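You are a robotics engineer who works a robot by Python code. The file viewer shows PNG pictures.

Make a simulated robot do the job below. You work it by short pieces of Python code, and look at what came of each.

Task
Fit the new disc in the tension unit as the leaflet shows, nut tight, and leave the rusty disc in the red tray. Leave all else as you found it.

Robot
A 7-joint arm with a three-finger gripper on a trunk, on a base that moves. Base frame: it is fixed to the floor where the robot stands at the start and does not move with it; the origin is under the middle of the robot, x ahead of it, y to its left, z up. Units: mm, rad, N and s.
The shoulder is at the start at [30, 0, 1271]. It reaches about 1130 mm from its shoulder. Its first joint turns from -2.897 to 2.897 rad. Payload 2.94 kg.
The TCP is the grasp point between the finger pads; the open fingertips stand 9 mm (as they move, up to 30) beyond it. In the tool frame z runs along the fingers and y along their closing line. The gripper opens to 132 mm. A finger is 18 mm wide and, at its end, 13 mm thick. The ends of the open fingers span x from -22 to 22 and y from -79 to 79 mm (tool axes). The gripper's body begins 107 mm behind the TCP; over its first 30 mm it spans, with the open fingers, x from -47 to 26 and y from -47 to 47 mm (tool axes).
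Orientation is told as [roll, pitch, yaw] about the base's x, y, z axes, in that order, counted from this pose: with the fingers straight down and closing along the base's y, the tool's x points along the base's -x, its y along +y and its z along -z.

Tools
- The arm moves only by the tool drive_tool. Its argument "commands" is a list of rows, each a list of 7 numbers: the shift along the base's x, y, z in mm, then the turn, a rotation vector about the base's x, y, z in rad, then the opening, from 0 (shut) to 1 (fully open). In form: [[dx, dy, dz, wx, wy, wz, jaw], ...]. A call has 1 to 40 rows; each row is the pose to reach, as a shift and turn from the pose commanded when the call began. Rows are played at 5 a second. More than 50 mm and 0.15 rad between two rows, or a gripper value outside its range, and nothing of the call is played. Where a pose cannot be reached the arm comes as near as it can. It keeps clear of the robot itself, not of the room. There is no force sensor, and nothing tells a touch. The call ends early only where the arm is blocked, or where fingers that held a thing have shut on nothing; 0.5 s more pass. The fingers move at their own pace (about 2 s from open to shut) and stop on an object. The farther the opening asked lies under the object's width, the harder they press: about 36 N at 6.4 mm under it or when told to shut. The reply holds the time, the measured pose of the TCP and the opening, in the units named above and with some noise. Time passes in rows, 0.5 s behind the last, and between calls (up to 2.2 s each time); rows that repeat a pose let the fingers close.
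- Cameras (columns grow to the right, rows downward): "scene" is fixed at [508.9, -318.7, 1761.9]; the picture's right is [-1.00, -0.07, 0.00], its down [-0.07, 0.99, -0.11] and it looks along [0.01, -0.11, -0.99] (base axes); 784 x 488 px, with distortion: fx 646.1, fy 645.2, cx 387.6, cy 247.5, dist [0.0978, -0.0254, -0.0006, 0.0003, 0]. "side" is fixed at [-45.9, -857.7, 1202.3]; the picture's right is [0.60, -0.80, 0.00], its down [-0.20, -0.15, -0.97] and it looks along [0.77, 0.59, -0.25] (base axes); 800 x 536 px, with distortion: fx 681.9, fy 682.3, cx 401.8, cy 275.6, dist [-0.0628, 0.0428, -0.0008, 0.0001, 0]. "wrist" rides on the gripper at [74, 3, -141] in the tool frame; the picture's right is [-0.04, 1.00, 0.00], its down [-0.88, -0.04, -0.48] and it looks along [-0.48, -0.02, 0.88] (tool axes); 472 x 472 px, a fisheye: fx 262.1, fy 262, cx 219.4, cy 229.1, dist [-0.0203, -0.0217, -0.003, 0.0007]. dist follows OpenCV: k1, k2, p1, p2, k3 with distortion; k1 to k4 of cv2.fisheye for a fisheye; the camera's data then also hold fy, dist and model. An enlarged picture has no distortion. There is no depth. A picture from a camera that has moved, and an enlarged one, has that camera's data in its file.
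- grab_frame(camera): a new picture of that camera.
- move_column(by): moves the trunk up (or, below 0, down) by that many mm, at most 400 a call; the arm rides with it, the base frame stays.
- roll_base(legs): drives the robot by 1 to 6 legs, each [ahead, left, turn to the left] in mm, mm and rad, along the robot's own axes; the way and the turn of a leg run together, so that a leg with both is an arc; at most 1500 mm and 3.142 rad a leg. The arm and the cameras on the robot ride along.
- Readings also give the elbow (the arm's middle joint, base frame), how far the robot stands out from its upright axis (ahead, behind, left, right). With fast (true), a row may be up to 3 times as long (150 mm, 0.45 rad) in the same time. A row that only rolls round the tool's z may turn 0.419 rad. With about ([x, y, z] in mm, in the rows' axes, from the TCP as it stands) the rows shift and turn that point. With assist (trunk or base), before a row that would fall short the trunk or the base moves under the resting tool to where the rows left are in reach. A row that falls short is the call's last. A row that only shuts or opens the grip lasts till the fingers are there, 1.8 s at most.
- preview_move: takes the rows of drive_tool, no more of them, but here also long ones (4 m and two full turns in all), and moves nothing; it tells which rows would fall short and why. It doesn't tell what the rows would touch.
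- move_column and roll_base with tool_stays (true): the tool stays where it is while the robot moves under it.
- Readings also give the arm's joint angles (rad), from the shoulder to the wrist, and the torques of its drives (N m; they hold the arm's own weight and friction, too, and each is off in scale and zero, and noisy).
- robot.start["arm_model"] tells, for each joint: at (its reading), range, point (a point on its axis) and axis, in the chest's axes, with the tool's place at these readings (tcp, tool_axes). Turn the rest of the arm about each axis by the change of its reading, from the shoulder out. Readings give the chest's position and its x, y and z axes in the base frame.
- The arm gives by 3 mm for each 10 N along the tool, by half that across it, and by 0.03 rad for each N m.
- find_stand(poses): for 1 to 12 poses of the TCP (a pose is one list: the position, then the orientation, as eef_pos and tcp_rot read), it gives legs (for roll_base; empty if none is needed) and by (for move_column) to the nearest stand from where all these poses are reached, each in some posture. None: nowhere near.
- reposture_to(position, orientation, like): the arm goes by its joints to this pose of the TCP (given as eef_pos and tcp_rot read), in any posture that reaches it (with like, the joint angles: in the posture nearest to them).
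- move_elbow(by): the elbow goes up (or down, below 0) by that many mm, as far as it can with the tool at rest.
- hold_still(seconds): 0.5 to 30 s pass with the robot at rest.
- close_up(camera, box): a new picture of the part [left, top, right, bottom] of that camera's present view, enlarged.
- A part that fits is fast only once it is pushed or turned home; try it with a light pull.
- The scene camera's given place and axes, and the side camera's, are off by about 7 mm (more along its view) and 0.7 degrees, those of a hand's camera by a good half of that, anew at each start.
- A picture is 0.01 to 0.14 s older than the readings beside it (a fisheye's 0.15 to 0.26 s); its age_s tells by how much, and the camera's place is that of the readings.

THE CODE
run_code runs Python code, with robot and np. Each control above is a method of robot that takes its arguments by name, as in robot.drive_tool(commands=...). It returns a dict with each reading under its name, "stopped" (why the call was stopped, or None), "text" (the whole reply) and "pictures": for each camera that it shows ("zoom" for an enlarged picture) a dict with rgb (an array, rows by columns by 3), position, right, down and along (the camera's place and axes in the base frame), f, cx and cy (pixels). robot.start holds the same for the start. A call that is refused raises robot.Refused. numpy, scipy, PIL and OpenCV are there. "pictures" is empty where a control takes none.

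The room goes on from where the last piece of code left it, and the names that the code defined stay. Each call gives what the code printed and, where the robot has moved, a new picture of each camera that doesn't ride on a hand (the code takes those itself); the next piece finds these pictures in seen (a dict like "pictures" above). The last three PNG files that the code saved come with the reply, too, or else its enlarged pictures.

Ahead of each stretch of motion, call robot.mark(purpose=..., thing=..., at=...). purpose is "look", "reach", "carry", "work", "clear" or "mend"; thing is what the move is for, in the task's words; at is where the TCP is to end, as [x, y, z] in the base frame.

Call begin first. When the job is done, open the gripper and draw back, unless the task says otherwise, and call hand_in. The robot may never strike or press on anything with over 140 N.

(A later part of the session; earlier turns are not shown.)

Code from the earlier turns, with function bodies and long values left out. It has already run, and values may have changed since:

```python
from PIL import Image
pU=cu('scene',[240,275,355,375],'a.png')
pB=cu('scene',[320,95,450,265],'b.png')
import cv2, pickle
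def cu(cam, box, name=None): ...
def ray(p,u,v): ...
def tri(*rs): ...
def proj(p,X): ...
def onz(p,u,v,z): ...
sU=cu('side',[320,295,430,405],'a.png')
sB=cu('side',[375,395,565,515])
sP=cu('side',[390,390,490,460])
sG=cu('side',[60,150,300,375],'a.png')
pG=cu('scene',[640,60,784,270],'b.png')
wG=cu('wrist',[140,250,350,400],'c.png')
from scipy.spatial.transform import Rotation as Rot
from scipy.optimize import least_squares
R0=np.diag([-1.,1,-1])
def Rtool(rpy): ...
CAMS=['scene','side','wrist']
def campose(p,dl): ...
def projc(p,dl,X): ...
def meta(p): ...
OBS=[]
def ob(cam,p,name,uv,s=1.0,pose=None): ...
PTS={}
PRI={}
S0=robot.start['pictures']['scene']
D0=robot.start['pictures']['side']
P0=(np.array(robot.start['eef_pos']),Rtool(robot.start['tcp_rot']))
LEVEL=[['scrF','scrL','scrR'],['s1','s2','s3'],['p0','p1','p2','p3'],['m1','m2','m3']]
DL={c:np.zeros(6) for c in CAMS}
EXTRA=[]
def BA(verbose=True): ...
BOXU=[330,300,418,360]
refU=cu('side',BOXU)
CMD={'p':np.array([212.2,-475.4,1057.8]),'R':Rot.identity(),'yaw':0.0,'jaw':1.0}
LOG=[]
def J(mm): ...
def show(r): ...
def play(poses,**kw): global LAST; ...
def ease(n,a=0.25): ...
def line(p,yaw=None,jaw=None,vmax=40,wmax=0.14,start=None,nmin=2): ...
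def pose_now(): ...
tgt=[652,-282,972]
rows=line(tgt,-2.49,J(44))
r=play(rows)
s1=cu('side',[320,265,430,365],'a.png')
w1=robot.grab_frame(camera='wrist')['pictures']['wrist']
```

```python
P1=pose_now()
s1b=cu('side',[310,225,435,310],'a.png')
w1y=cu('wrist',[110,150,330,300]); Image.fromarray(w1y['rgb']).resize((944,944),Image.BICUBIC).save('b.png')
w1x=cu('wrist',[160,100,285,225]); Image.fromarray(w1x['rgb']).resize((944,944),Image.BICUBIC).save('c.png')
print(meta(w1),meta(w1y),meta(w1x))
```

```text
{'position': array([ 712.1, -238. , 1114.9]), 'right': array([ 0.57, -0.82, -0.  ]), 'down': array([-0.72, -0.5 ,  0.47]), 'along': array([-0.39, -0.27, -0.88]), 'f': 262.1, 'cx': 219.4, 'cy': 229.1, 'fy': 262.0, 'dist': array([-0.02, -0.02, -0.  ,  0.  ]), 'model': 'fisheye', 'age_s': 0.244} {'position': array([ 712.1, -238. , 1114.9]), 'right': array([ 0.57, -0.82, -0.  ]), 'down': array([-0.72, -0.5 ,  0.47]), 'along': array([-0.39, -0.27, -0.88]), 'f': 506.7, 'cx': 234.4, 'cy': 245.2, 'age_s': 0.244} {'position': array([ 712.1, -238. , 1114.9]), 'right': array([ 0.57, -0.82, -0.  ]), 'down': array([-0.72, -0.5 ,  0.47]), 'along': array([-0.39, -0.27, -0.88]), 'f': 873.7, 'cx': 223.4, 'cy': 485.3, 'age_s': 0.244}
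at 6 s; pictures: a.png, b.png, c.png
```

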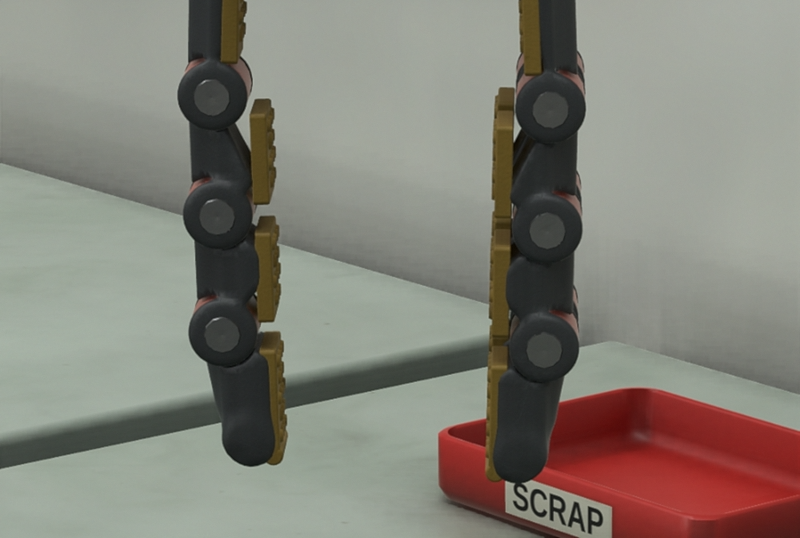

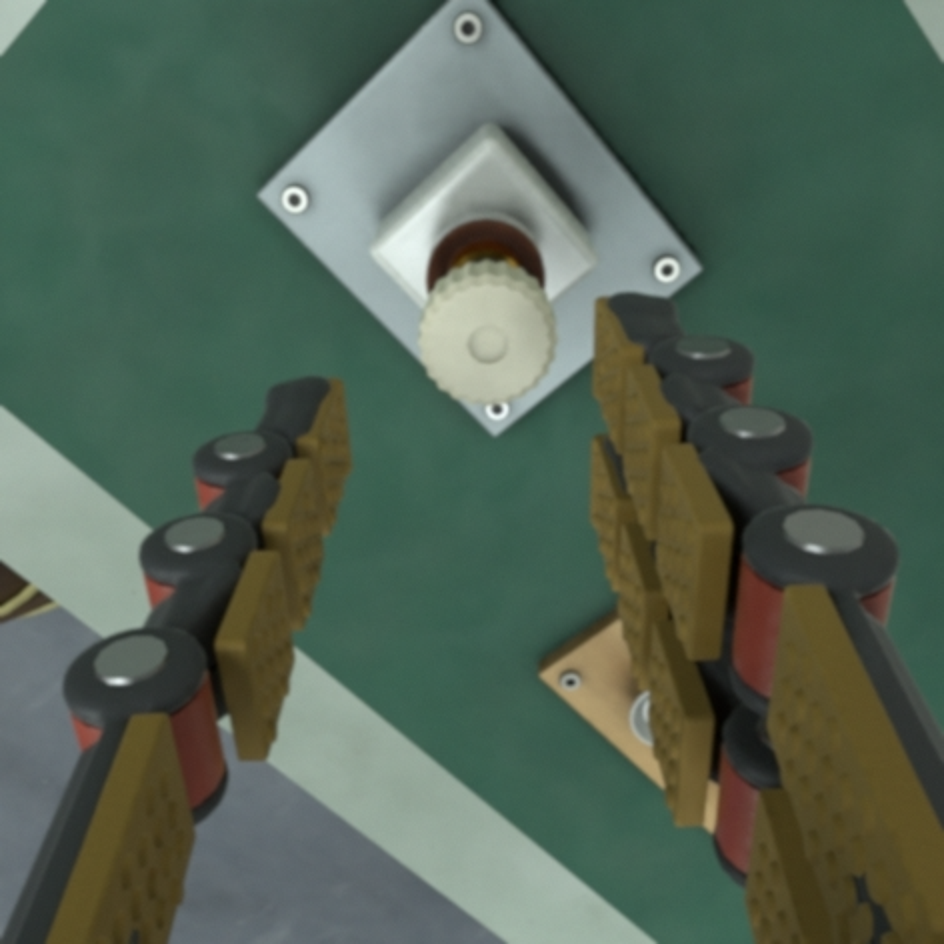

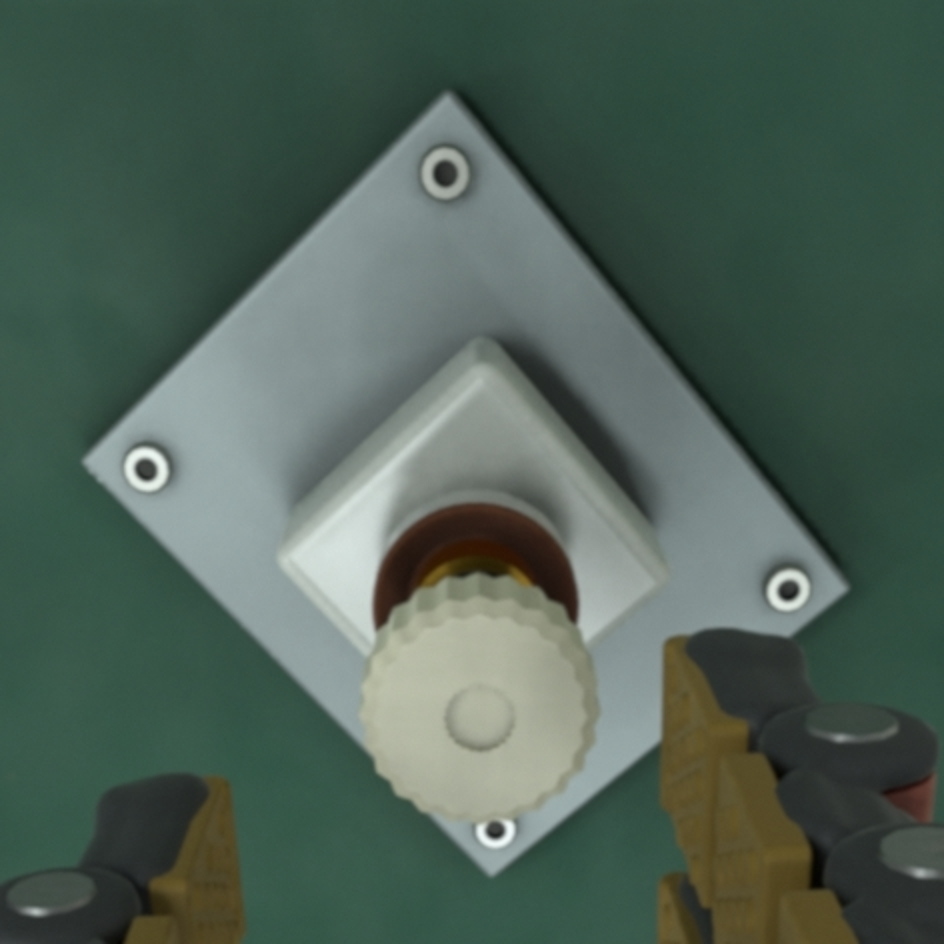

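```python
h=lambda u,v:(u/2-.25,v/2-.25)
PTS['scrB']=PTS['scrL']+PTS['scrR']-PTS['scrF']; ob('scene',pU,'scrB',(238,349)); LEVEL[0].append('scrB')
for n,uv in [('scrB',(445,172.5)),('scrL',(146.5,468.5)),('scrR',(788.5,590)),('scrF',(495.5,830)),('nut',(480,717.5))]: ob('wrist',w1x,n,h(*uv),0.6)
ob('wrist',w1y,'s1',h(570.5,681),0.6)
PTS['m4']=np.array([790,-195,821.]);LEVEL[3].append('m4');ob('scene',S0,'m4',(192.5,381.5))
for n,uv in [('m3',(152,355)),('m4',(463,40)),('m2',(810,566))]: ob('wrist',w1,n,h(*uv),0.8)
# joint pins
pins={1:dict(Cm=(221,334),B=(543,350),Cp=(238,445),A=(704,346.5),z=0),2:dict(Cm=(216,216),B=(546.5,230.5),Cp=(194.5,533),A=(752,422),z=-27),3:dict(Cm=(211,97),B=(550,110),Cp=(130,660),A=(823.5,529.5),z=-54)}
for k,d in pins.items():
    for nm,x,y in [('Cm',-11,-35),('B',-24,35),('Cp',11,-35),('A',24,35)]:
        n=f'j{k}{nm}';PTS[n]=np.array([x,y,d['z']],float)
        if nm in('Cm','B'): ob('side',s1b,n,d[nm],1,P1)
        else: ob('wrist',w1y,n,h(*d[nm]),0.6,P1)
def sym(P):
    r=[]
    for k in (1,2,3):
        a,b,c,d=[P[f'j{k}{n}'] for n in('Cm','B','Cp','A')]
        m=np.array([-1,1,1])
        r+=list((a-c*m)/.1)+list((b-d*m)/.1)+[(a[1]+b[1])/.2,(a[2]-b[2])/.1,(d[0]-c[0]-13)/.3,(c[0]-P['j1Cp'][0])/.2]
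    cen=(P['scrB']+P['scrF']+P['scrL']+P['scrR'])/4
    r+=list((cen-P['nut'])[:2]/.4)
    return r
EXTRA[:]=[sym]
PTS['tA']=np.array([22,22,29.]);PRI['tA']=(np.array([22,22,29.]),np.array([.6,.5,5]));ob('wrist',w1x,'tA',h(664,636),1.5,P1)
PTS['tC']=np.array([9,-22,29.]);PRI['tC']=(np.array([9,-22,29.]),np.array([.6,.5,5]));ob('wrist',w1x,'tC',h(230,777),1.5,P1)
BA()
def rayc(cam,p,u,v):
    o,R=campose(p,DL[cam]);d=R@np.array([(u-p['cx'])/p['f'],(v-p['cy'])/p['f'],1]);return o,d/np.linalg.norm(d)
def on_tool_x(cam,p,u,v,x,pose):
    o,d=rayc(cam,p,u,v);o=pose[1].T@(o-pose[0]);d=pose[1].T@d
    return o+d*(x-o[0])/d[0]
print(on_tool_x('side',s1b,274,464,-9,P1),on_tool_x('side',s1b,493,481,-22,P1),on_tool_x('side',s1b,248,466,-8,P1),on_tool_x('side',s1b,520,483,-21,P1))
```

```text
cost 20.301000247705424 225
scene [ -6.84   5.25  -4.71 -12.02 -11.18   8.95] [3.1  2.24 1.71 2.44 3.29 1.39]
side [-0.41  1.97 -5.64  3.12  7.17  2.98] [1.24 1.23 1.41 2.42 1.34 1.2 ]
wrist [ 0.81 -3.51  3.69 -4.05  2.13  1.46] [0.18 0.9  1.22 1.45 0.97 1.5 ]
scrF [ 616.01 -316.37  827.58] [0.46 0.38 1.42]
scrL [ 635.07 -234.41  827.5 ] [0.49 0.5  1.45]
scrR [ 678.48 -330.87  827.52] [0.53 0.39 1.46]
nut [ 656.73 -282.47  914.44] [0.52 0.42 1.35]
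s1 [ 545.88 -398.58  827.92] [0.44 0.35 1.2 ]
s2 [ 500.53 -597.09  827.89] [0.6  0.53 1.17]
s3 [ 543.46 -606.8   827.93] [0.66 0.53 1.19]
p0 [ 561.32 -429.88  842.45] [0.59 0.44 1.16]
p1 [ 550.16 -478.55  842.39] [0.6  0.44 1.16]
p2 [ 538.97 -527.3   842.36] [0.62 0.46 1.15]
p3 [ 527.79 -575.77  842.4 ] [0.64 0.51 1.14]
m1 [ 427.25 -618.2   817.61] [1.15 1.02 1.57]
m2 [ 687.92 -677.88  817.59] [1.19 0.92 1.56]
m3 [ 538.92 -132.75  817.59] [1.03 1.08 1.57]
A_o [21.79 66.11  8.64] [0.59 0.66 0.6 ]
A_i [ 4.   66.03  9.22] [0.58 0.66 0.58]
B_i [-4.2  66.07  8.72] [0.59 0.66 0.59]
B_o [-21.96  66.19   9.17] [0.55 0.59 0.57]
C_m [ -9.   -66.13   8.99] [0.63 0.63 0.68]
C_p [  8.73 -66.19   8.98] [0.56 0.59 0.55]
scrB [ 697.52 -248.8   827.55] [0.56 0.5  1.46]
m4 [ 800.48 -192.8   817.6 ] [1.14 1.01 1.58]
j1Cm [-10.29 -34.75   3.88] [0.89 0.16 1.3 ]
j1B [-23.13  34.72   3.88] [0.88 0.16 1.3 ]
j1Cp [ 10.29 -34.75   3.89] [0.88 0.17 1.3 ]
j1A [23.12 34.76  3.87] [0.88 0.17 1.3 ]
j2Cm [-10.31 -35.31 -22.13] [0.89 0.16 1.26]
j2B [-23.08  35.29 -22.13] [0.9  0.16 1.26]
j2Cp [ 10.31 -35.3  -22.11] [0.89 0.17 1.26]
j2A [ 23.08  35.3  -22.15] [0.9  0.16 1.27]
j3Cm [-10.28 -36.02 -48.1 ] [0.91 0.16 1.23]
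j3B [-23.21  35.97 -48.09] [0.93 0.16 1.23]
j3Cp [ 10.28 -36.05 -48.1 ] [0.9  0.17 1.23]
j3A [ 23.2   35.97 -48.1 ] [0.92 0.17 1.24]
tA [22.2  22.19 31.29] [0.57 0.35 2.64]
tC [  9.04 -21.88  32.14] [0.56 0.36 2.21]
big side nut [-2.05  0.38]
[ -9.   -23.91  33.31] [-22.    23.78  33.34] [ -8.   -29.63  34.05] [-21.    29.57  34.08]
at 6 s; pictures: none, as the robot has not moved
```

```python
AX=PTS['nut'][:2].copy()
def rect(p,ax,z0,z1,hw=25,s=12,cam='side'):
    """picture resampled on the vertical plane through ax facing the camera"""
    o,R=campose(p,DL[cam]);v=np.array(ax)-o[:2];v/=np.linalg.norm(v);rt=np.array([v[1],-v[0],0])
    us=np.arange(-hw*s,hw*s+1)/s;zs=z1-np.arange(int((z1-z0)*s)+1)/s
    U,Z=np.meshgrid(us,zs);X=np.array([ax[0],ax[1],0])+U.reshape(-1,1)*rt+Z.reshape(-1,1)*np.array([0,0,1])
    uv=projc(p,DL[cam],X).reshape(*U.shape,2).astype(np.float32)
    im=cv2.remap(np.ascontiguousarray(p['rgb']),uv[...,0],uv[...,1],cv2.INTER_CUBIC)
    im=(255*(im/255.)**0.8).astype(np.uint8)
    for z in range(int(np.ceil(z0)),int(z1)+1):
        y=int(round((z1-z)*s));L=14 if z%5==0 else 6
        cv2.line(im,(0,y),(L,y),(255,255,0),1);cv2.line(im,(im.shape[1]-L,y),(im.shape[1],y),(255,255,0),1)
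        if z%5==0:
            cv2.putText(im,str(z),(16,y+4),0,0.4,(255,255,0),1);cv2.line(im,(hw*s-4,y),(hw*s+4,y),(255,0,255),1);cv2.line(im,(hw*s,y-4),(hw*s,y+4),(255,0,255),1)
    for u in range(-hw,hw+1):
        x=int((u+hw)*s);cv2.line(im,(x,0),(x,14 if u%5==0 else 6),(255,255,0),1)
    print('right',rt,'elev',np.degrees(np.arctan2(o[2]-(z0+z1)/2,np.linalg.norm(np.array(ax)-o[:2]))),'centre px',hw*s,'z1',z1,'s',s)
    return im
Image.fromarray(rect(sU,AX,845,925)).save('a.png')
Image.fromarray(np.hstack([rect(sP,PTS['p0'][:2],820,855,20,14),rect(sP,PTS['p1'][:2],820,855,15,14)])).save('b.png')
Image.fromarray(rect(s1,AX,895,975,40,12)).save('c.png')
```

```text
right [ 0.63 -0.77  0.  ] elev 19.11614582586939 centre px 300 z1 925 s 12
right [ 0.58 -0.82  0.  ] elev 25.94390380635891 centre px 280 z1 855 s 14
right [ 0.54 -0.84  0.  ] elev 27.083208994966768 centre px 210 z1 855 s 14
right [ 0.63 -0.77  0.  ] elev 16.27210640228524 centre px 480 z1 975 s 12
at 6 s; pictures: a.png, b.png, c.png
```

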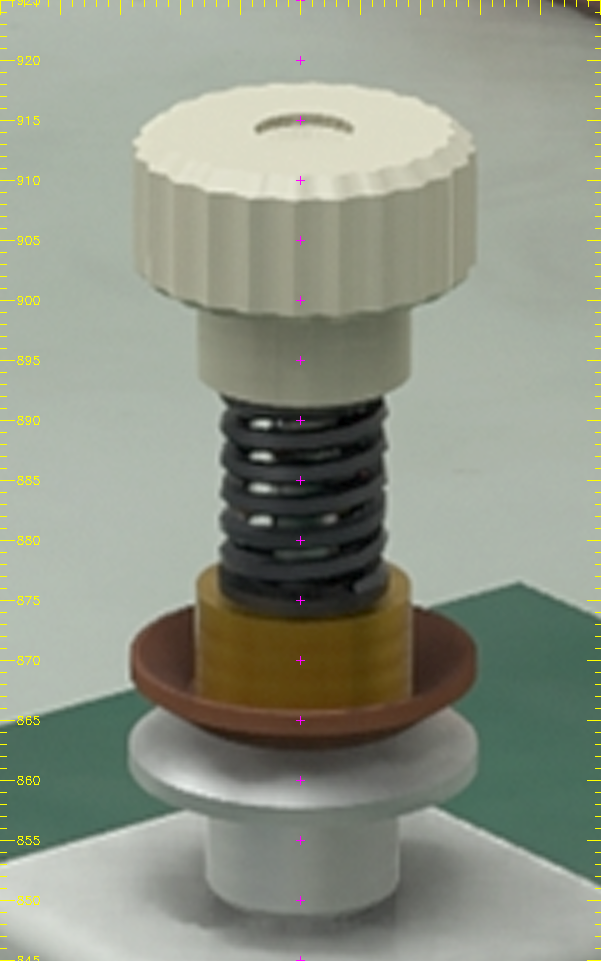

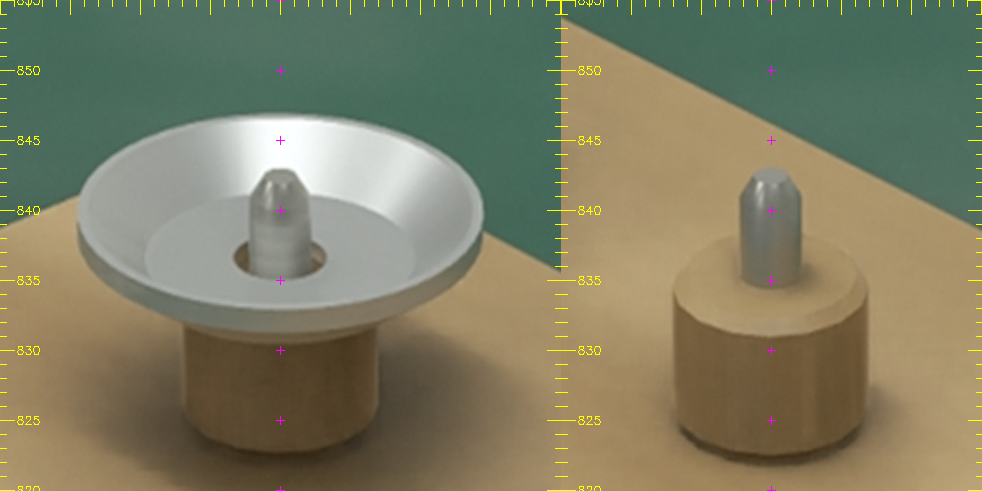

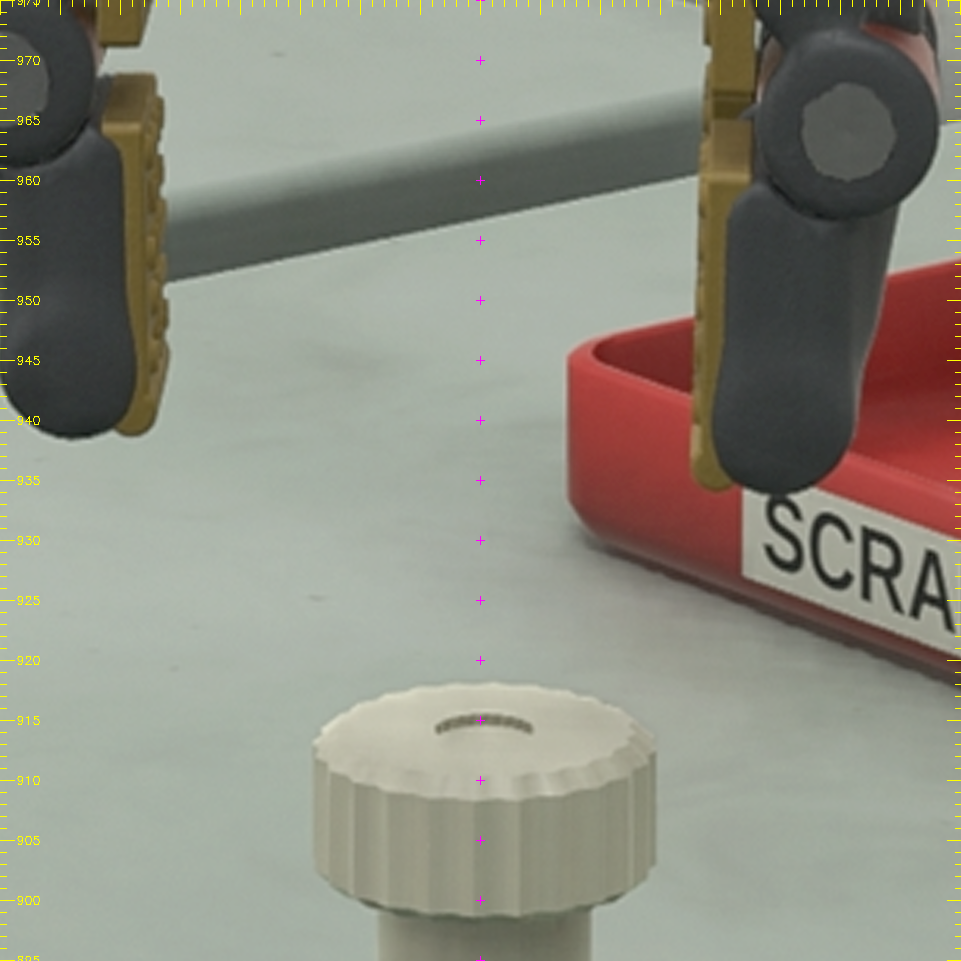

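```python
AX=np.array([656.9,-282.7])
CMD['p']=np.array([651.5,-281.7,975.2])  # book-keeping: commanded pose in the readings' terms
tgt=[*AX,931.0]
robot.mark(purpose='reach',thing='nut',at=tgt)
r=play(line(tgt,-3.3,J(42),vmax=10))
def look(ax=None,z0=860,z1=940,box=None,hw=35,s=11,wbox=[160,180,280,300]):
    global sZ,wZ
    ax=AX if ax is None else ax
    c=projc(D0,DL['side'],np.array([*ax,(z0+z1)/2]))
    box=box or [int(c[0]-62),int(c[1]-41),int(c[0]+62),int(c[1]+41)]
    if z1-z0<=82: box=[int(c[0]-44),int(c[1]-30),int(c[0]+44),int(c[1]+30)]
    sZ=cu('side',box);Image.fromarray(rect(sZ,ax,z0,z1,hw,s)).save('a.png')
    wZ=cu('wrist',wbox);im=np.array(Image.fromarray(wZ['rgb']).resize((944,944),Image.BICUBIC));Image.fromarray(im).save('b.png')
    return im
def circ(im,p,c,r,col=(255,0,255),n=36,k=2,cam='wrist'):
    t=np.linspace(0,2*np.pi,n,endpoint=False);X=np.array(c)+np.stack([r*np.cos(t),r*np.sin(t),0*t],1)
    for u,v in projc(p,DL[cam],X): cv2.circle(im,(int(round((u+.5)*k-.5)),int(round((v+.5)*k-.5))),1,col,-1)
im=look()
circ(im,wZ,[*AX,914.2],4.1);circ(im,wZ,[*AX,912.8],14.3);Image.fromarray(im).save('b.png')
```

```text
t 8.1 pos [656.8, -282.5, 931.7] rot [-0.003, 0.001, 2.979] w 43.9 stopped None
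   cmd [ 656.9 -282.7  931. ] -3.3 q [0.426, 0.756, 0.401, 1.26, 0.009, 0.717, 2.871] tau [0.26, -36.51, -22.17, -10.57, 0.02, -0.01, -0.12]
right [ 0.63 -0.77  0.  ] elev 18.272713390313626 centre px 385 z1 940 s 11
at 8 s; pictures: scene, side, a.png, b.png
```

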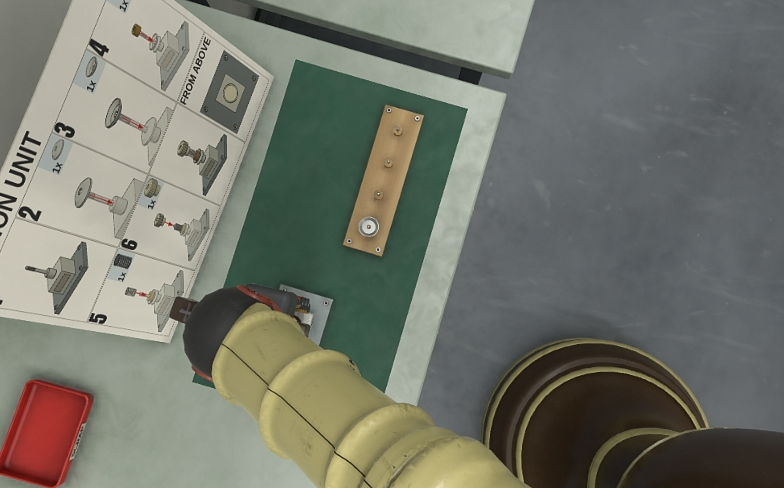

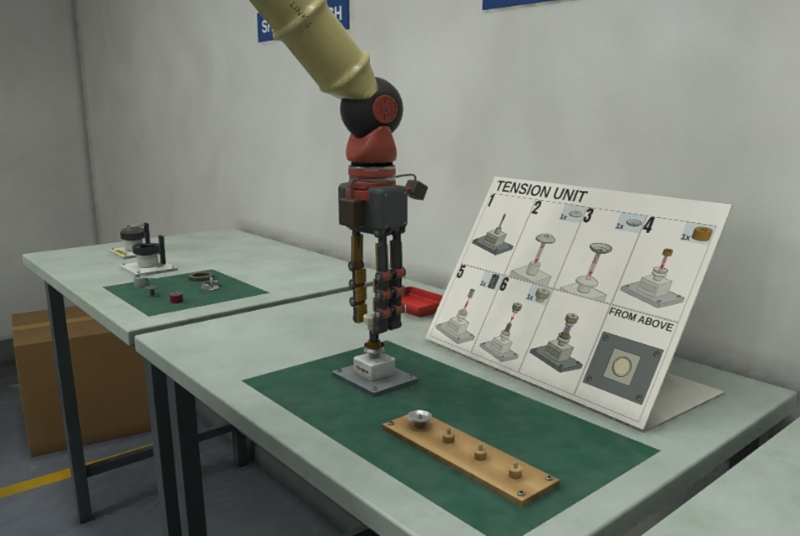

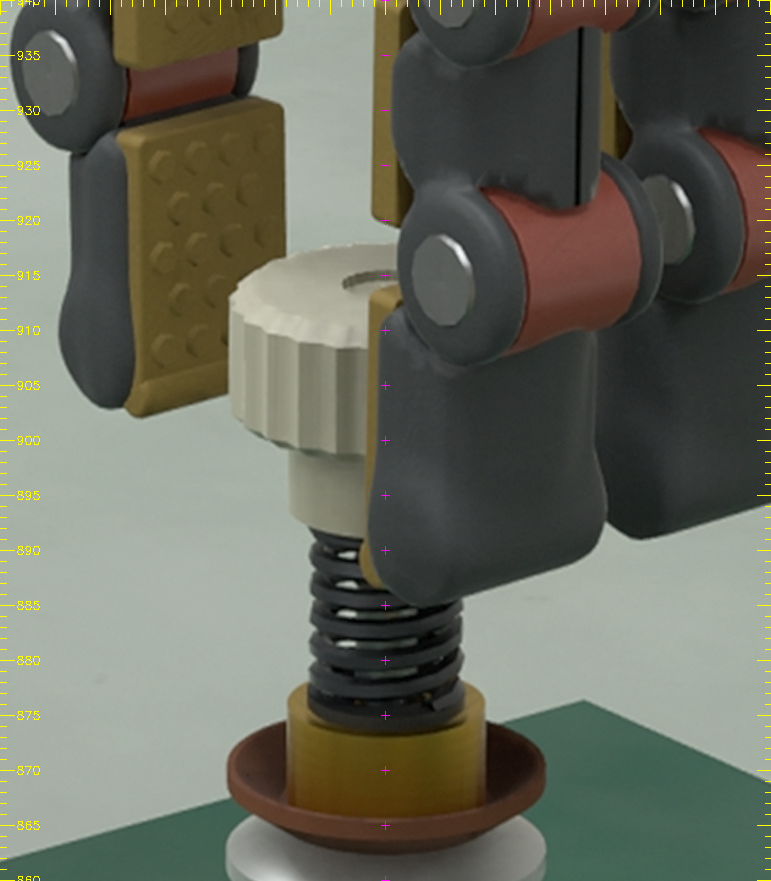

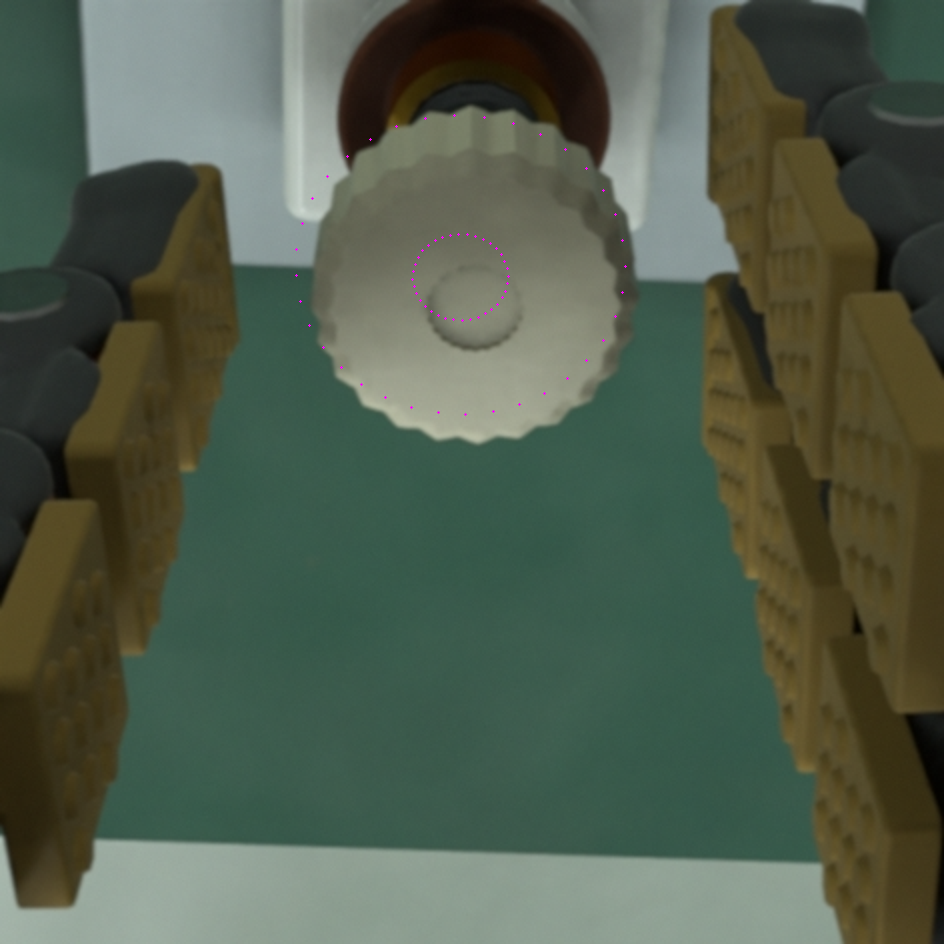

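```python
P2=pose_now()
wA=wZ;sA=sZ
print(meta(wA))
im=look()
print(meta(wZ))
print('diff',np.abs(wA['rgb'].astype(float)-wZ['rgb']).mean(), cv2.phaseCorrelate(wA['rgb'][60:220,160:320].mean(2),wZ['rgb'][60:220,160:320].mean(2)))
s2=cu('side',[320,265,440,345]);im=s2['rgb'].copy()
for n in PTS:
    if n[0]=='j':
        u,v=projc(s2,DL['side'],P2[0]+P2[1]@PTS[n]);cv2.circle(im,(int(round(u)),int(round(v))),2,(255,0,255),-1)
        if n[2:] in('Cm','B'):print(n,u,v)
Image.fromarray(im).save('a.png')
w2=cu('wrist',[110,110,330,300]);im=np.array(Image.fromarray(w2['rgb']).resize((944,944),Image.BICUBIC))
for n in PTS:
    if n[0]=='j' or n[:3] in('scr','nut'):
        u,v=projc(w2,DL['wrist'],P2[0]+P2[1]@PTS[n] if n[0]=='j' else PTS[n])*2+.5;cv2.circle(im,(int(round(u)),int(round(v))),2,(255,0,255),-1);print(n,round(u),round(v))
Image.fromarray(im).save('b.png')
for P,w_ in((P0,wG),(P1,w1x),(P2,w2)):
    o,R=campose(w_,np.zeros(6));print(P[1].T@(o-P[0]),Rot.from_matrix(P[1].T@R).as_rotvec()*1000)
```

```text
{'position': array([ 727.1, -297.1, 1072.7]), 'right': array([-0.2 , -0.98, -0.  ]), 'down': array([-0.86,  0.18,  0.47]), 'along': array([-0.46,  0.1 , -0.88]), 'f': 984.5, 'cx': 233.2, 'cy': 191.4, 'age_s': 0.256}
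right [ 0.63 -0.77  0.  ] elev 18.272713390313626 centre px 385 z1 940 s 11
{'position': array([ 727.1, -297.1, 1072.7]), 'right': array([-0.2 , -0.98, -0.  ]), 'down': array([-0.86,  0.18,  0.47]), 'along': array([-0.46,  0.1 , -0.88]), 'f': 984.5, 'cx': 233.2, 'cy': 191.4, 'age_s': 0.256}
diff 1.1609750550608062 ((-0.030987816483502684, 0.005426906921911723), 1.0023432405103336)
j1Cm 212.1906546531418 248.236493654301
j1B 385.0717292299212 331.93187907101776
j2Cm 208.2178886186241 130.18702065904571
j2B 386.05504136371076 208.03618014841362
j3Cm 203.92050751164703 10.659069688657056
j3B 386.76963314564085 82.80059093325892
scrF 619 506
scrL 309 499
scrR 645 261
nut 465 534
scrB 293 253
j1Cm 263 631
j1B 669 678
j1Cp 244 521
j1A 686 425
j2Cm 226 724
j2B 704 775
j2Cp 201 601
j2A 731 493
j3Cm 174 852
j3B 754 908
j3Cp 139 716
j3A 798 590
[  75.28    2.64 -141.55] [-382.12 -401.11 1576.79]
[  75.      1.8  -139.46] [-383.4  -397.82 1578.35]
[  71.88    2.6  -140.94] [-381.91 -397.55 1577.58]
at 8 s; pictures: a.png, b.png
```

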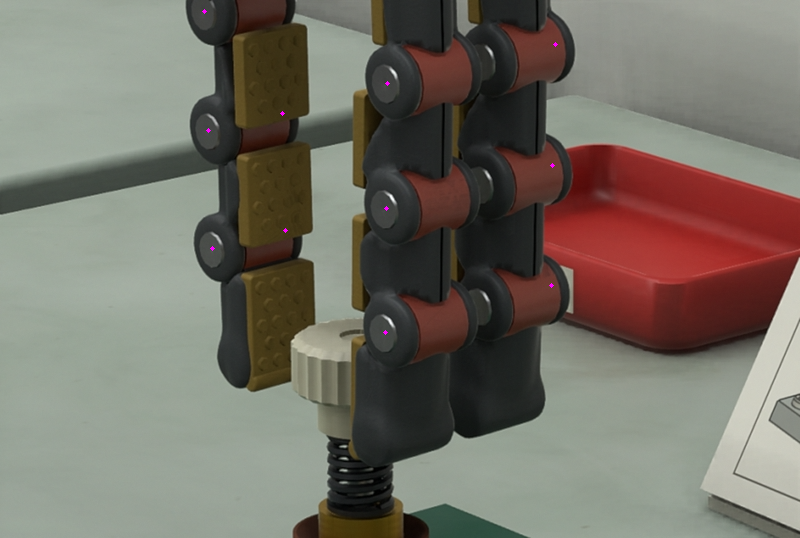

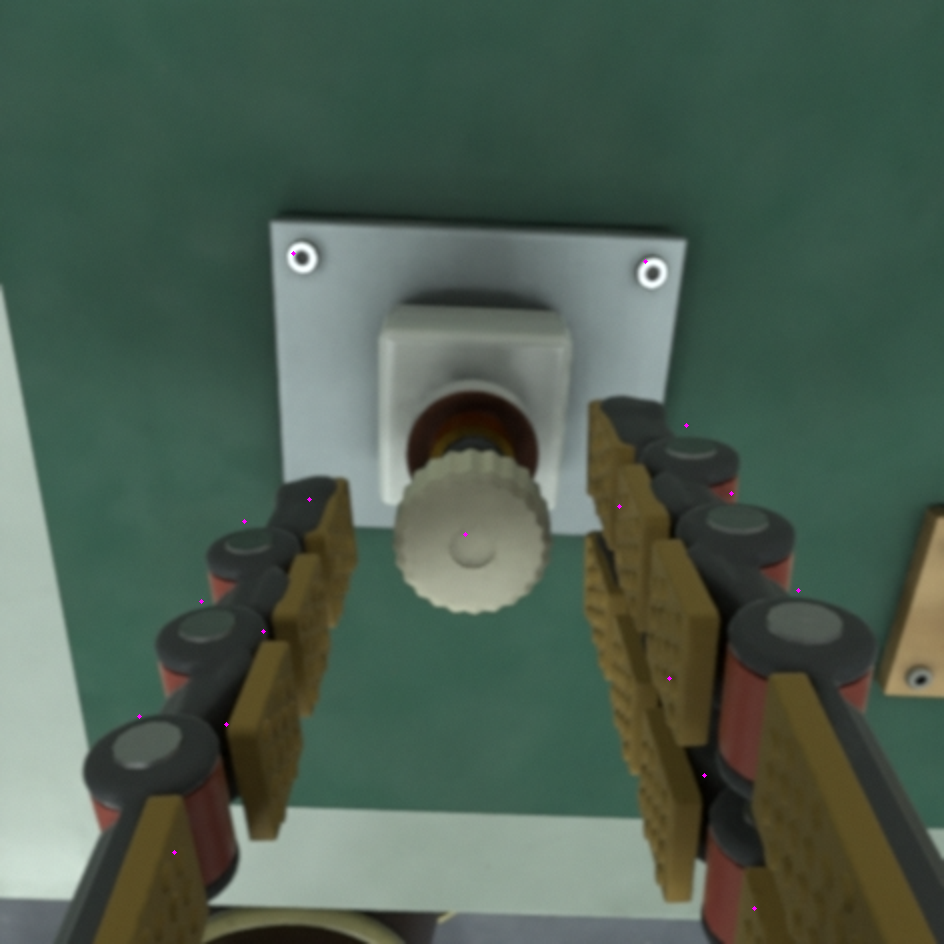

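```python
RM=Rot.from_rotvec([-.3825,-.3988,1.5776]).as_matrix();TM=np.array([74,3,-141.])
def fixw(p,pose):
    R=pose[1]@RM;p['position']=pose[0]+pose[1]@TM;p['right'],p['down'],p['along']=R[:,0],R[:,1],R[:,2];return p
for o in OBS:
    if o[0]=='wrist': fixw(o[1],P0 if o[1]['position'][0]<300 else P1)
fixw(w2,P2);fixw(wZ,P2)
for n,uv in [('scrB',(302,257.5)),('scrR',(652,273)),('nut',(473,547))]: ob('wrist',w2,n,h(*uv),0.6)
ob('wrist',wZ,'nut',h(475,307.5),1)
PTS['s0']=PTS['s1']+PTS['s3']-PTS['s2'];LEVEL[1].append('s0');ob('scene',pB,'s0',(289,419));ob('wrist',w2,'s0',h(920.5,679),0.8)
for n,uv in [('j1Cp',(247,544)),('j2Cp',(207,626)),('j3Cp',(147,745)),('j1A',(691,448)),('j2A',(737,518)),('j3A',(804,621))]: ob('wrist',w2,n,h(*uv),0.7,P2)
for n,uv in [('j1Cm',(210.5,249)),('j1B',(383.5,332.5)),('j2Cm',(206.5,130.5)),('j2B',(384.5,208.5)),('j3B',(385.5,83.5))]: ob('side',s2,n,uv,1.5,P2)
BA()
print(on_tool_x('side',s1b,274,464,-9,P1),on_tool_x('side',s1b,493,481,-22,P1))
_cu=cu
def cu(cam,box,name=None):
    p=_cu(cam,box,name)
    return fixw(p,pose_now()) if cam=='wrist' else p
```

```text
cost 247.15862107455635 260
scene [ -8.9    3.36  -3.8  -13.88  -8.33  11.61] [3.39 2.22 1.3  2.43 3.64 1.32]
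side [-2.55  2.19 -3.93  3.38  9.58  2.82] [1.13 1.11 1.25 2.12 1.21 1.1 ]
wrist [-0.36 -5.59  4.79 -8.4   3.58  3.22] [0.17 0.57 0.96 1.03 0.89 1.32]
scrF [ 615.57 -316.92  828.17] [0.23 0.22 1.26]
scrL [ 634.76 -235.15  828.08] [0.25 0.26 1.29]
scrR [ 677.91 -331.55  828.08] [0.22 0.21 1.3 ]
nut [ 656.68 -283.25  913.96] [0.23 0.14 1.29]
s1 [ 545.25 -398.95  828.78] [0.33 0.32 1.07]
s2 [ 499.44 -596.71  828.78] [0.54 0.51 1.05]
s3 [ 542.25 -606.47  828.83] [0.58 0.51 1.06]
p0 [ 560.6  -430.1   843.19] [0.48 0.4  1.04]
p1 [ 549.33 -478.61  843.14] [0.49 0.42 1.03]
p2 [ 538.04 -527.21  843.12] [0.52 0.44 1.03]
p3 [ 526.76 -575.5   843.17] [0.55 0.49 1.02]
m1 [ 426.15 -617.07  818.26] [1.14 1.   1.44]
m2 [ 686.44 -677.47  818.24] [1.09 0.91 1.42]
m3 [ 538.96 -133.59  818.24] [0.96 0.93 1.43]
A_o [21.78 66.1   8.63] [0.58 0.66 0.6 ]
A_i [ 4.02 66.04  9.21] [0.58 0.66 0.58]
B_i [-4.18 66.09  8.72] [0.59 0.66 0.59]
B_o [-21.94  66.26   9.18] [0.54 0.6  0.57]
C_m [ -8.92 -66.04   8.99] [0.63 0.63 0.68]
C_p [  8.97 -65.92   8.92] [0.55 0.59 0.55]
scrB [ 697.17 -249.77  828.  ] [0.28 0.29 1.3 ]
m4 [ 799.58 -193.89  818.25] [0.97 0.86 1.44]
j1Cm [-10.15 -34.68   3.83] [0.24 0.15 1.12]
j1B [-22.95  34.71   3.84] [0.25 0.14 1.11]
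j1Cp [ 10.14 -34.69   3.81] [0.22 0.15 1.12]
j1A [22.92 34.77  3.8 ] [0.23 0.15 1.12]
j2Cm [-10.22 -35.22 -22.11] [0.24 0.14 1.09]
j2B [-23.06  35.28 -22.12] [0.25 0.14 1.09]
j2Cp [ 10.21 -35.2  -22.09] [0.23 0.15 1.09]
j2A [ 23.04  35.32 -22.15] [0.23 0.14 1.1 ]
j3Cm [-10.24 -35.93 -47.98] [0.27 0.15 1.07]
j3B [-23.22  35.95 -47.99] [0.25 0.14 1.07]
j3Cp [ 10.24 -35.95 -47.97] [0.25 0.15 1.07]
j3A [ 23.2   35.96 -48.  ] [0.24 0.15 1.07]
tA [22.17 22.21 30.36] [0.55 0.31 2.1 ]
tC [  8.94 -21.7   31.63] [0.55 0.32 1.83]
s0 [ 584.3  -396.52  828.87] [2.56 0.69 1.08]
big side nut [-0.84  2.92]
big wrist nut [ 2.29 -0.54]
big wrist scrB [-1.57  3.46]
big wrist nut [-0.03  1.24]
big wrist nut [-0.12  2.08]
big scene s0 [ 5.52 24.03]
big wrist s0 [  1.27 -57.37]
[ -9.   -23.68  33.24] [-22.    23.89  33.26]
at 8 s; pictures: none, as the robot has not moved
```

```python
for i,o in enumerate(OBS):
    if o[0]=='wrist' and o[2]=='s0': OBS[i]=(o[0],o[1],'s1',*o[3:])
POSES=[P0,P1,P2]
def pidx(pose): return [i for i,q in enumerate(POSES) if q is pose][0]
def widx(p): return int(np.argmin([np.linalg.norm(q[0]+q[1]@TM-p['position']) for q in POSES]))
DP={}
def BA(verbose=True,only=None):
    names=list(PTS);N=len(names);K=len(POSES)
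    sc=np.array([1,1,1,1e-3,1e-3,1e-3])
    pre=[(cam,p,n,uv,s,None if pose is None else pidx(pose),widx(p) if cam=='wrist' else None) for cam,p,n,uv,s,pose in OBS]
    def unpack(x):
        return {c:x[6*i:6*i+6]*sc for i,c in enumerate(CAMS)},{n:x[18+3*i:21+3*i] for i,n in enumerate(names)},x[18+3*N:].reshape(K,7)
    def res(x,det=False):
        dl,P,dp=unpack(x);r=[];D=[]
        TP=[(q[0]+d[:3],Rot.from_rotvec(d[3:6]*1e-3).as_matrix()@q[1]) for q,d in zip(POSES,dp)]
        LAG=[Rot.from_rotvec([0,0,d[6]*1e-3]).as_matrix() for d in dp]
        groups={}
        for k,(cam,p,n,uv,s,ip,iw) in enumerate(pre):
            if cam=='wrist':
                Xt=P[n] if ip is not None else LAG[iw]@TP[iw][1].T@(P[n]-TP[iw][0])
                X=POSES[iw][0]+POSES[iw][1]@Xt
            else: X=P[n] if ip is None else TP[ip][0]+TP[ip][1]@P[n]
            groups.setdefault((cam,p['f'],p['cx'],p['cy'],iw),[p,[],[]]);g=groups[(cam,p['f'],p['cx'],p['cy'],iw)];g[1].append(X);g[2].append(k)
        for key,(p,Xs,ks) in groups.items():
            for k,q in zip(ks,projc(p,dl[key[0]],np.array(Xs))):
                e=q-pre[k][3];r+=list(e/pre[k][4]);D.append((key[0],pre[k][2],e,pre[k][4]))
        if det: return D
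        for c in CAMS:
            k=0.55 if c=='wrist' else 1
            r+=list(dl[c]/(k*np.array([5,5,8,.009,.009,.009])))
        r+=list((dp/np.array([.3,.3,.3,1.5,1.5,1.5,8])).ravel())
        for n,(t,s) in PRI.items(): r+=list((P[n]-t)/s)
        for g in LEVEL:
            z=np.array([P[n][2] for n in g]);r+=list((z-z.mean())/0.2)
        for f in EXTRA: r+=list(f(P))
        return np.array(r)
    x0=np.concatenate([DL[c]/sc for c in CAMS]+[PTS[n] for n in names]+[DP.get(i,np.zeros(7)) for i in range(K)])
    s=least_squares(res,x0,loss='soft_l1',f_scale=2,max_nfev=25)
    dl,P,dp=unpack(s.x);DL.update(dl);PTS.update(P);DP.update(dict(enumerate(dp)))
    sd=np.sqrt(np.diag(np.linalg.pinv(s.jac.T@s.jac)))
    if verbose:
        print('cost',s.cost,len(s.fun));print(dp)
        for i,c in enumerate(CAMS): print(c,s.x[6*i:6*i+6],sd[6*i:6*i+6])
        for i,n in enumerate(names):
            if n[0] in 'spnt' or n[:2]=='j1': print(n,P[n],sd[18+3*i:21+3*i])
        for cam,n,e,sg in res(s.x,True):
            if np.abs(e).max()>2*sg: print('big',cam,n,e)
BA()
print(on_tool_x('side',s1b,274,464,-9,P1),on_tool_x('side',s1b,493,481,-22,P1))
```

```text
cost 29.521074795198732 281
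[[ 0.08 -0.05  0.21 -0.03 -1.79 -0.25 -6.38]
 [ 0.23 -0.16 -0.14  0.41 -1.09 -0.56 -3.54]
 [-0.35  0.2  -0.06  0.08  0.1   0.42 14.45]]
scene [ -6.99   5.02  -4.75 -11.72 -11.04  10.41] [3.07 2.33 1.45 2.61 3.35 1.66]
side [-1.21  2.65 -5.43  5.08  8.4   2.23] [1.35 1.2  1.55 2.26 1.48 1.51]
wrist [-0.68 -4.23  3.71 -5.41  5.77 -0.3 ] [0.26 0.67 1.07 1.7  1.77 2.  ]
scrF [ 616.05 -317.03  829.07] [0.37 0.34 1.4 ]
scrL [ 635.17 -235.19  829.01] [0.39 0.38 1.43]
scrR [ 678.43 -331.53  829.04] [0.38 0.33 1.44]
nut [ 656.74 -283.16  915.74] [0.32 0.27 1.33]
s1 [ 545.94 -399.02  829.14] [0.44 0.43 1.23]
s2 [ 500.26 -597.26  829.08] [0.66 0.65 1.21]
s3 [ 543.17 -606.98  829.15] [0.72 0.65 1.23]
p0 [ 561.3  -430.26  843.67] [0.55 0.48 1.19]
p1 [ 550.06 -478.87  843.6 ] [0.58 0.51 1.19]
p2 [ 538.8  -527.58  843.57] [0.62 0.55 1.18]
p3 [ 527.55 -575.98  843.6 ] [0.67 0.61 1.18]
scrB [ 697.52 -249.67  829.01] [0.4  0.39 1.44]
j1Cm [ -9.55 -34.79   2.76] [0.25 0.15 1.26]
j1B [-22.55  34.78   2.78] [0.25 0.15 1.26]
j1Cp [  9.55 -34.8    2.75] [0.24 0.16 1.26]
j1A [22.54 34.83  2.76] [0.24 0.15 1.26]
tA [22.08 22.16 28.95] [0.54 0.31 2.13]
tC [  8.86 -21.66  29.82] [0.56 0.33 1.9 ]
s0 [ 588.6  -408.77  829.12] [0.64 0.61 1.24]
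[ -9.   -23.5   32.15] [-22.    24.14  32.16]
at 8 s; pictures: none, as the robot has not moved
```

```python
AX=np.array([656.8,-283.1])
robot.mark(purpose='work',thing='nut',at=[*AX,932.3])
g=(CMD['p'].copy(),CMD['yaw'],J(20))
def ramp(n,k=2):
    v=np.minimum(1,np.minimum(np.arange(n)+1,n-np.arange(n))/(k+1.));s=np.cumsum(v);return s/s[-1]
def screw(z0,y0,y1,pitch,jaw,w=0.145,ax=None):
    ax=AX if ax is None else ax
    n=3
    while np.diff(np.r_[0,ramp(n)]).max()*abs(y1-y0)>w: n+=1
    return [(np.array([*ax,z0+pitch*(y1-y0)*k/(2*np.pi)]),y0+(y1-y0)*k,jaw) for k in ramp(n)]
rows=[g,g]+screw(931,-3.3,0.68,2.0,J(20));print(len(rows))
r=play(rows)
im=look()
Image.fromarray(np.hstack([rect(refU,AX,860,940,20,11),rect(sZ,AX,860,940,30,11)])).save('a.png')
```

```text
32
t 15.8 pos [658.4, -282.0, 933.3] rot [-0.003, -0.003, 0.684] w 27.4 stopped None
   cmd [ 656.8  -283.1   932.27] 0.68 q [0.426, 0.744, 0.421, 1.248, 0.005, 0.719, -1.114] tau [1.52, -35.08, -21.67, -8.67, -0.8, 1.37, -0.04]
right [ 0.63 -0.78  0.  ] elev 18.239805300661857 centre px 385 z1 940 s 11
right [ 0.63 -0.78  0.  ] elev 18.239805300661857 centre px 220 z1 940 s 11
right [ 0.63 -0.78  0.  ] elev 18.239805300661857 centre px 330 z1 940 s 11
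at 16 s; pictures: scene, side, b.png, a.png
```

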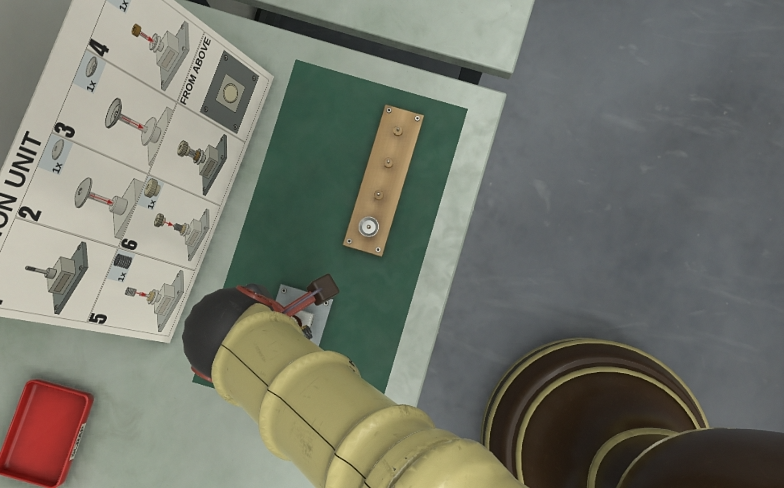

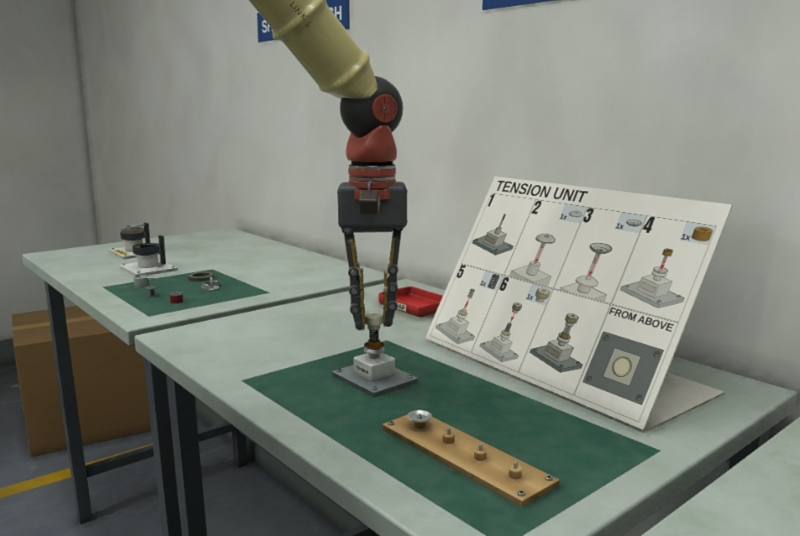

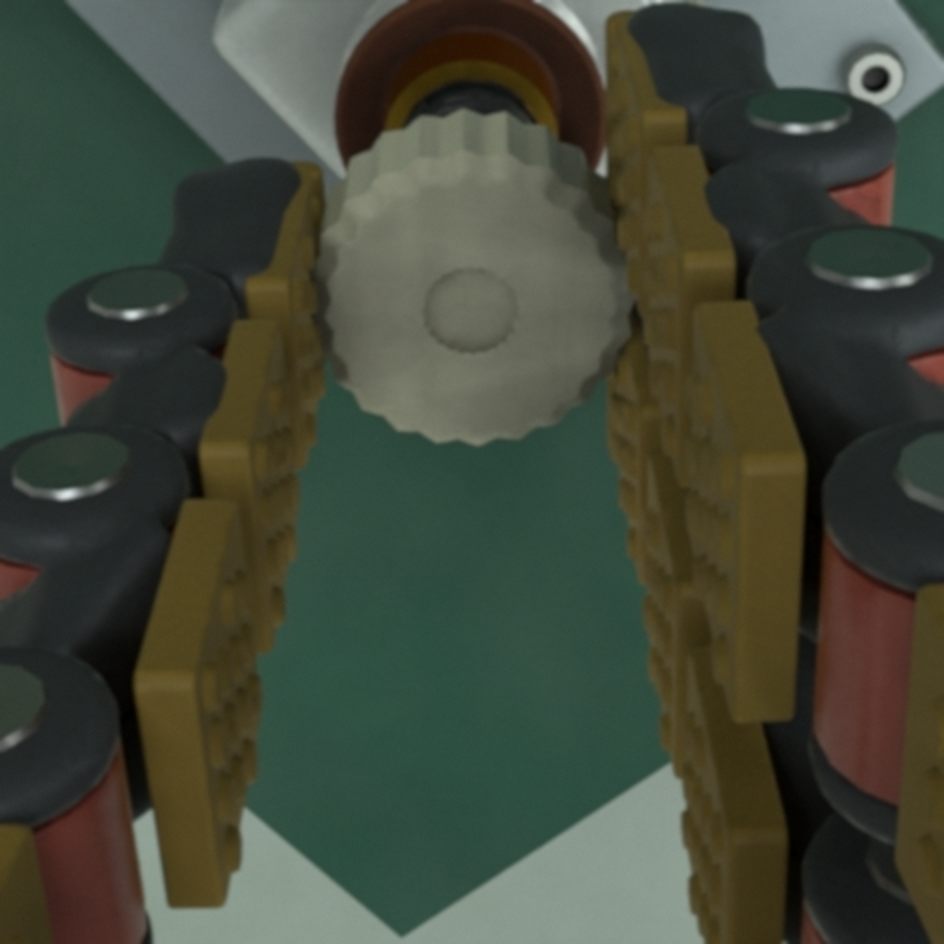

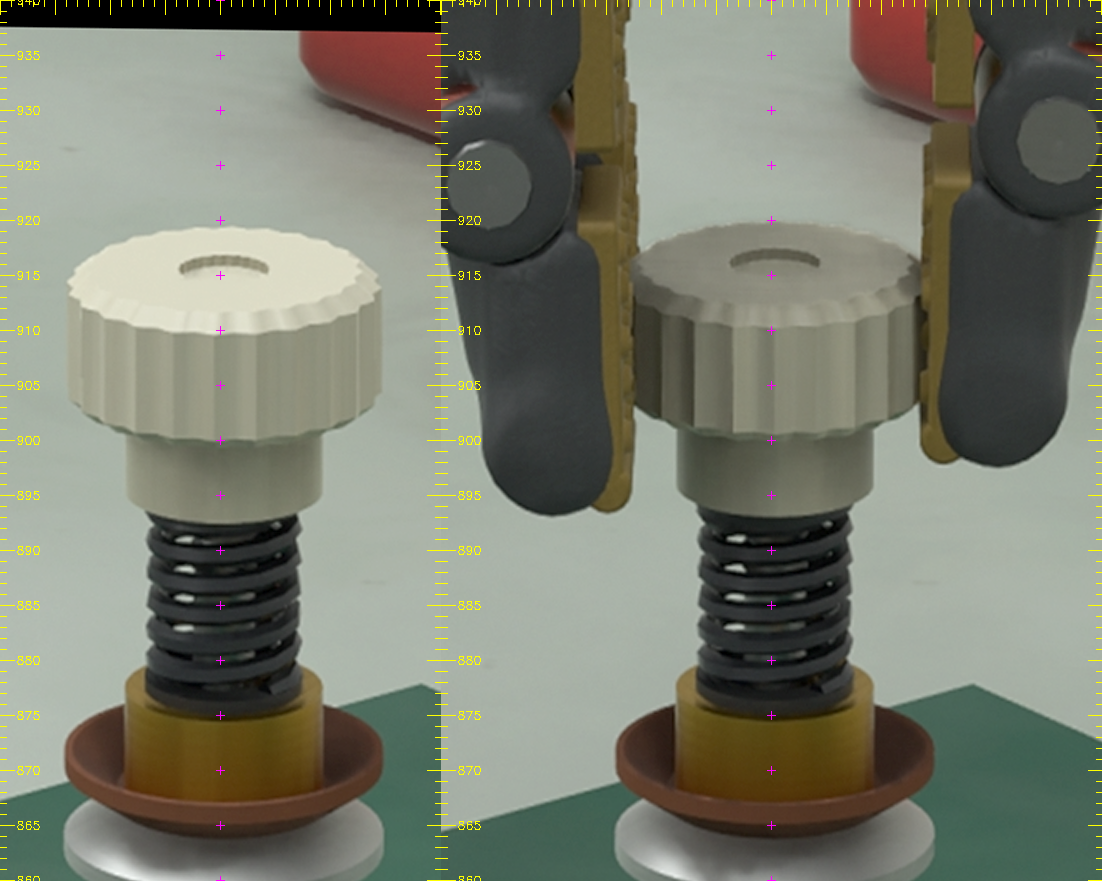

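```python
P3=pose_now();POSES.append(P3)
w3z=wZ;s3z=sZ
w3=cu('wrist',[110,110,330,300]);im=np.array(Image.fromarray(w3['rgb']).resize((944,944),Image.BICUBIC))
for n in PTS:
    if n[0] in 'snp':
        u,v=projc(w3,DL['wrist'],PTS[n])*2+.5;cv2.circle(im,(int(round(u)),int(round(v))),1,(255,0,255),-1);print(n,round(u),round(v))
Image.fromarray(im).save('b.png')
s3=cu('side',[320,265,440,345],'a.png')
a=rect(refU,AX,890,922,12,20)[:,50:-50].mean(2);b=rect(s3z,AX,890,922,12,20)[:,50:-50].mean(2)
pa=a[:,150:180].mean(1);pb=b[:,150:180].mean(1)
print([ (922-(560+np.argmin(np.diff(q[560:620])))/20) for q in(pa,pb)])
```

```text
scrF 456 161
scrL 664 429
scrR 261 341
nut 469 535
s1 319 -490
s2 -1144 -2746
s3 -1240 -2101
p0 89 -593
p1 -192 -993
p2 -563 -1520
p3 -1072 -2244
scrB 476 569
s0 154 -280
right [ 0.63 -0.78  0.  ] elev 17.899719506602594 centre px 240 z1 922 s 20
right [ 0.63 -0.78  0.  ] elev 17.899719506602594 centre px 240 z1 922 s 20
[np.float64(892.4), np.float64(893.1)]
at 16 s; pictures: b.png, a.png
```

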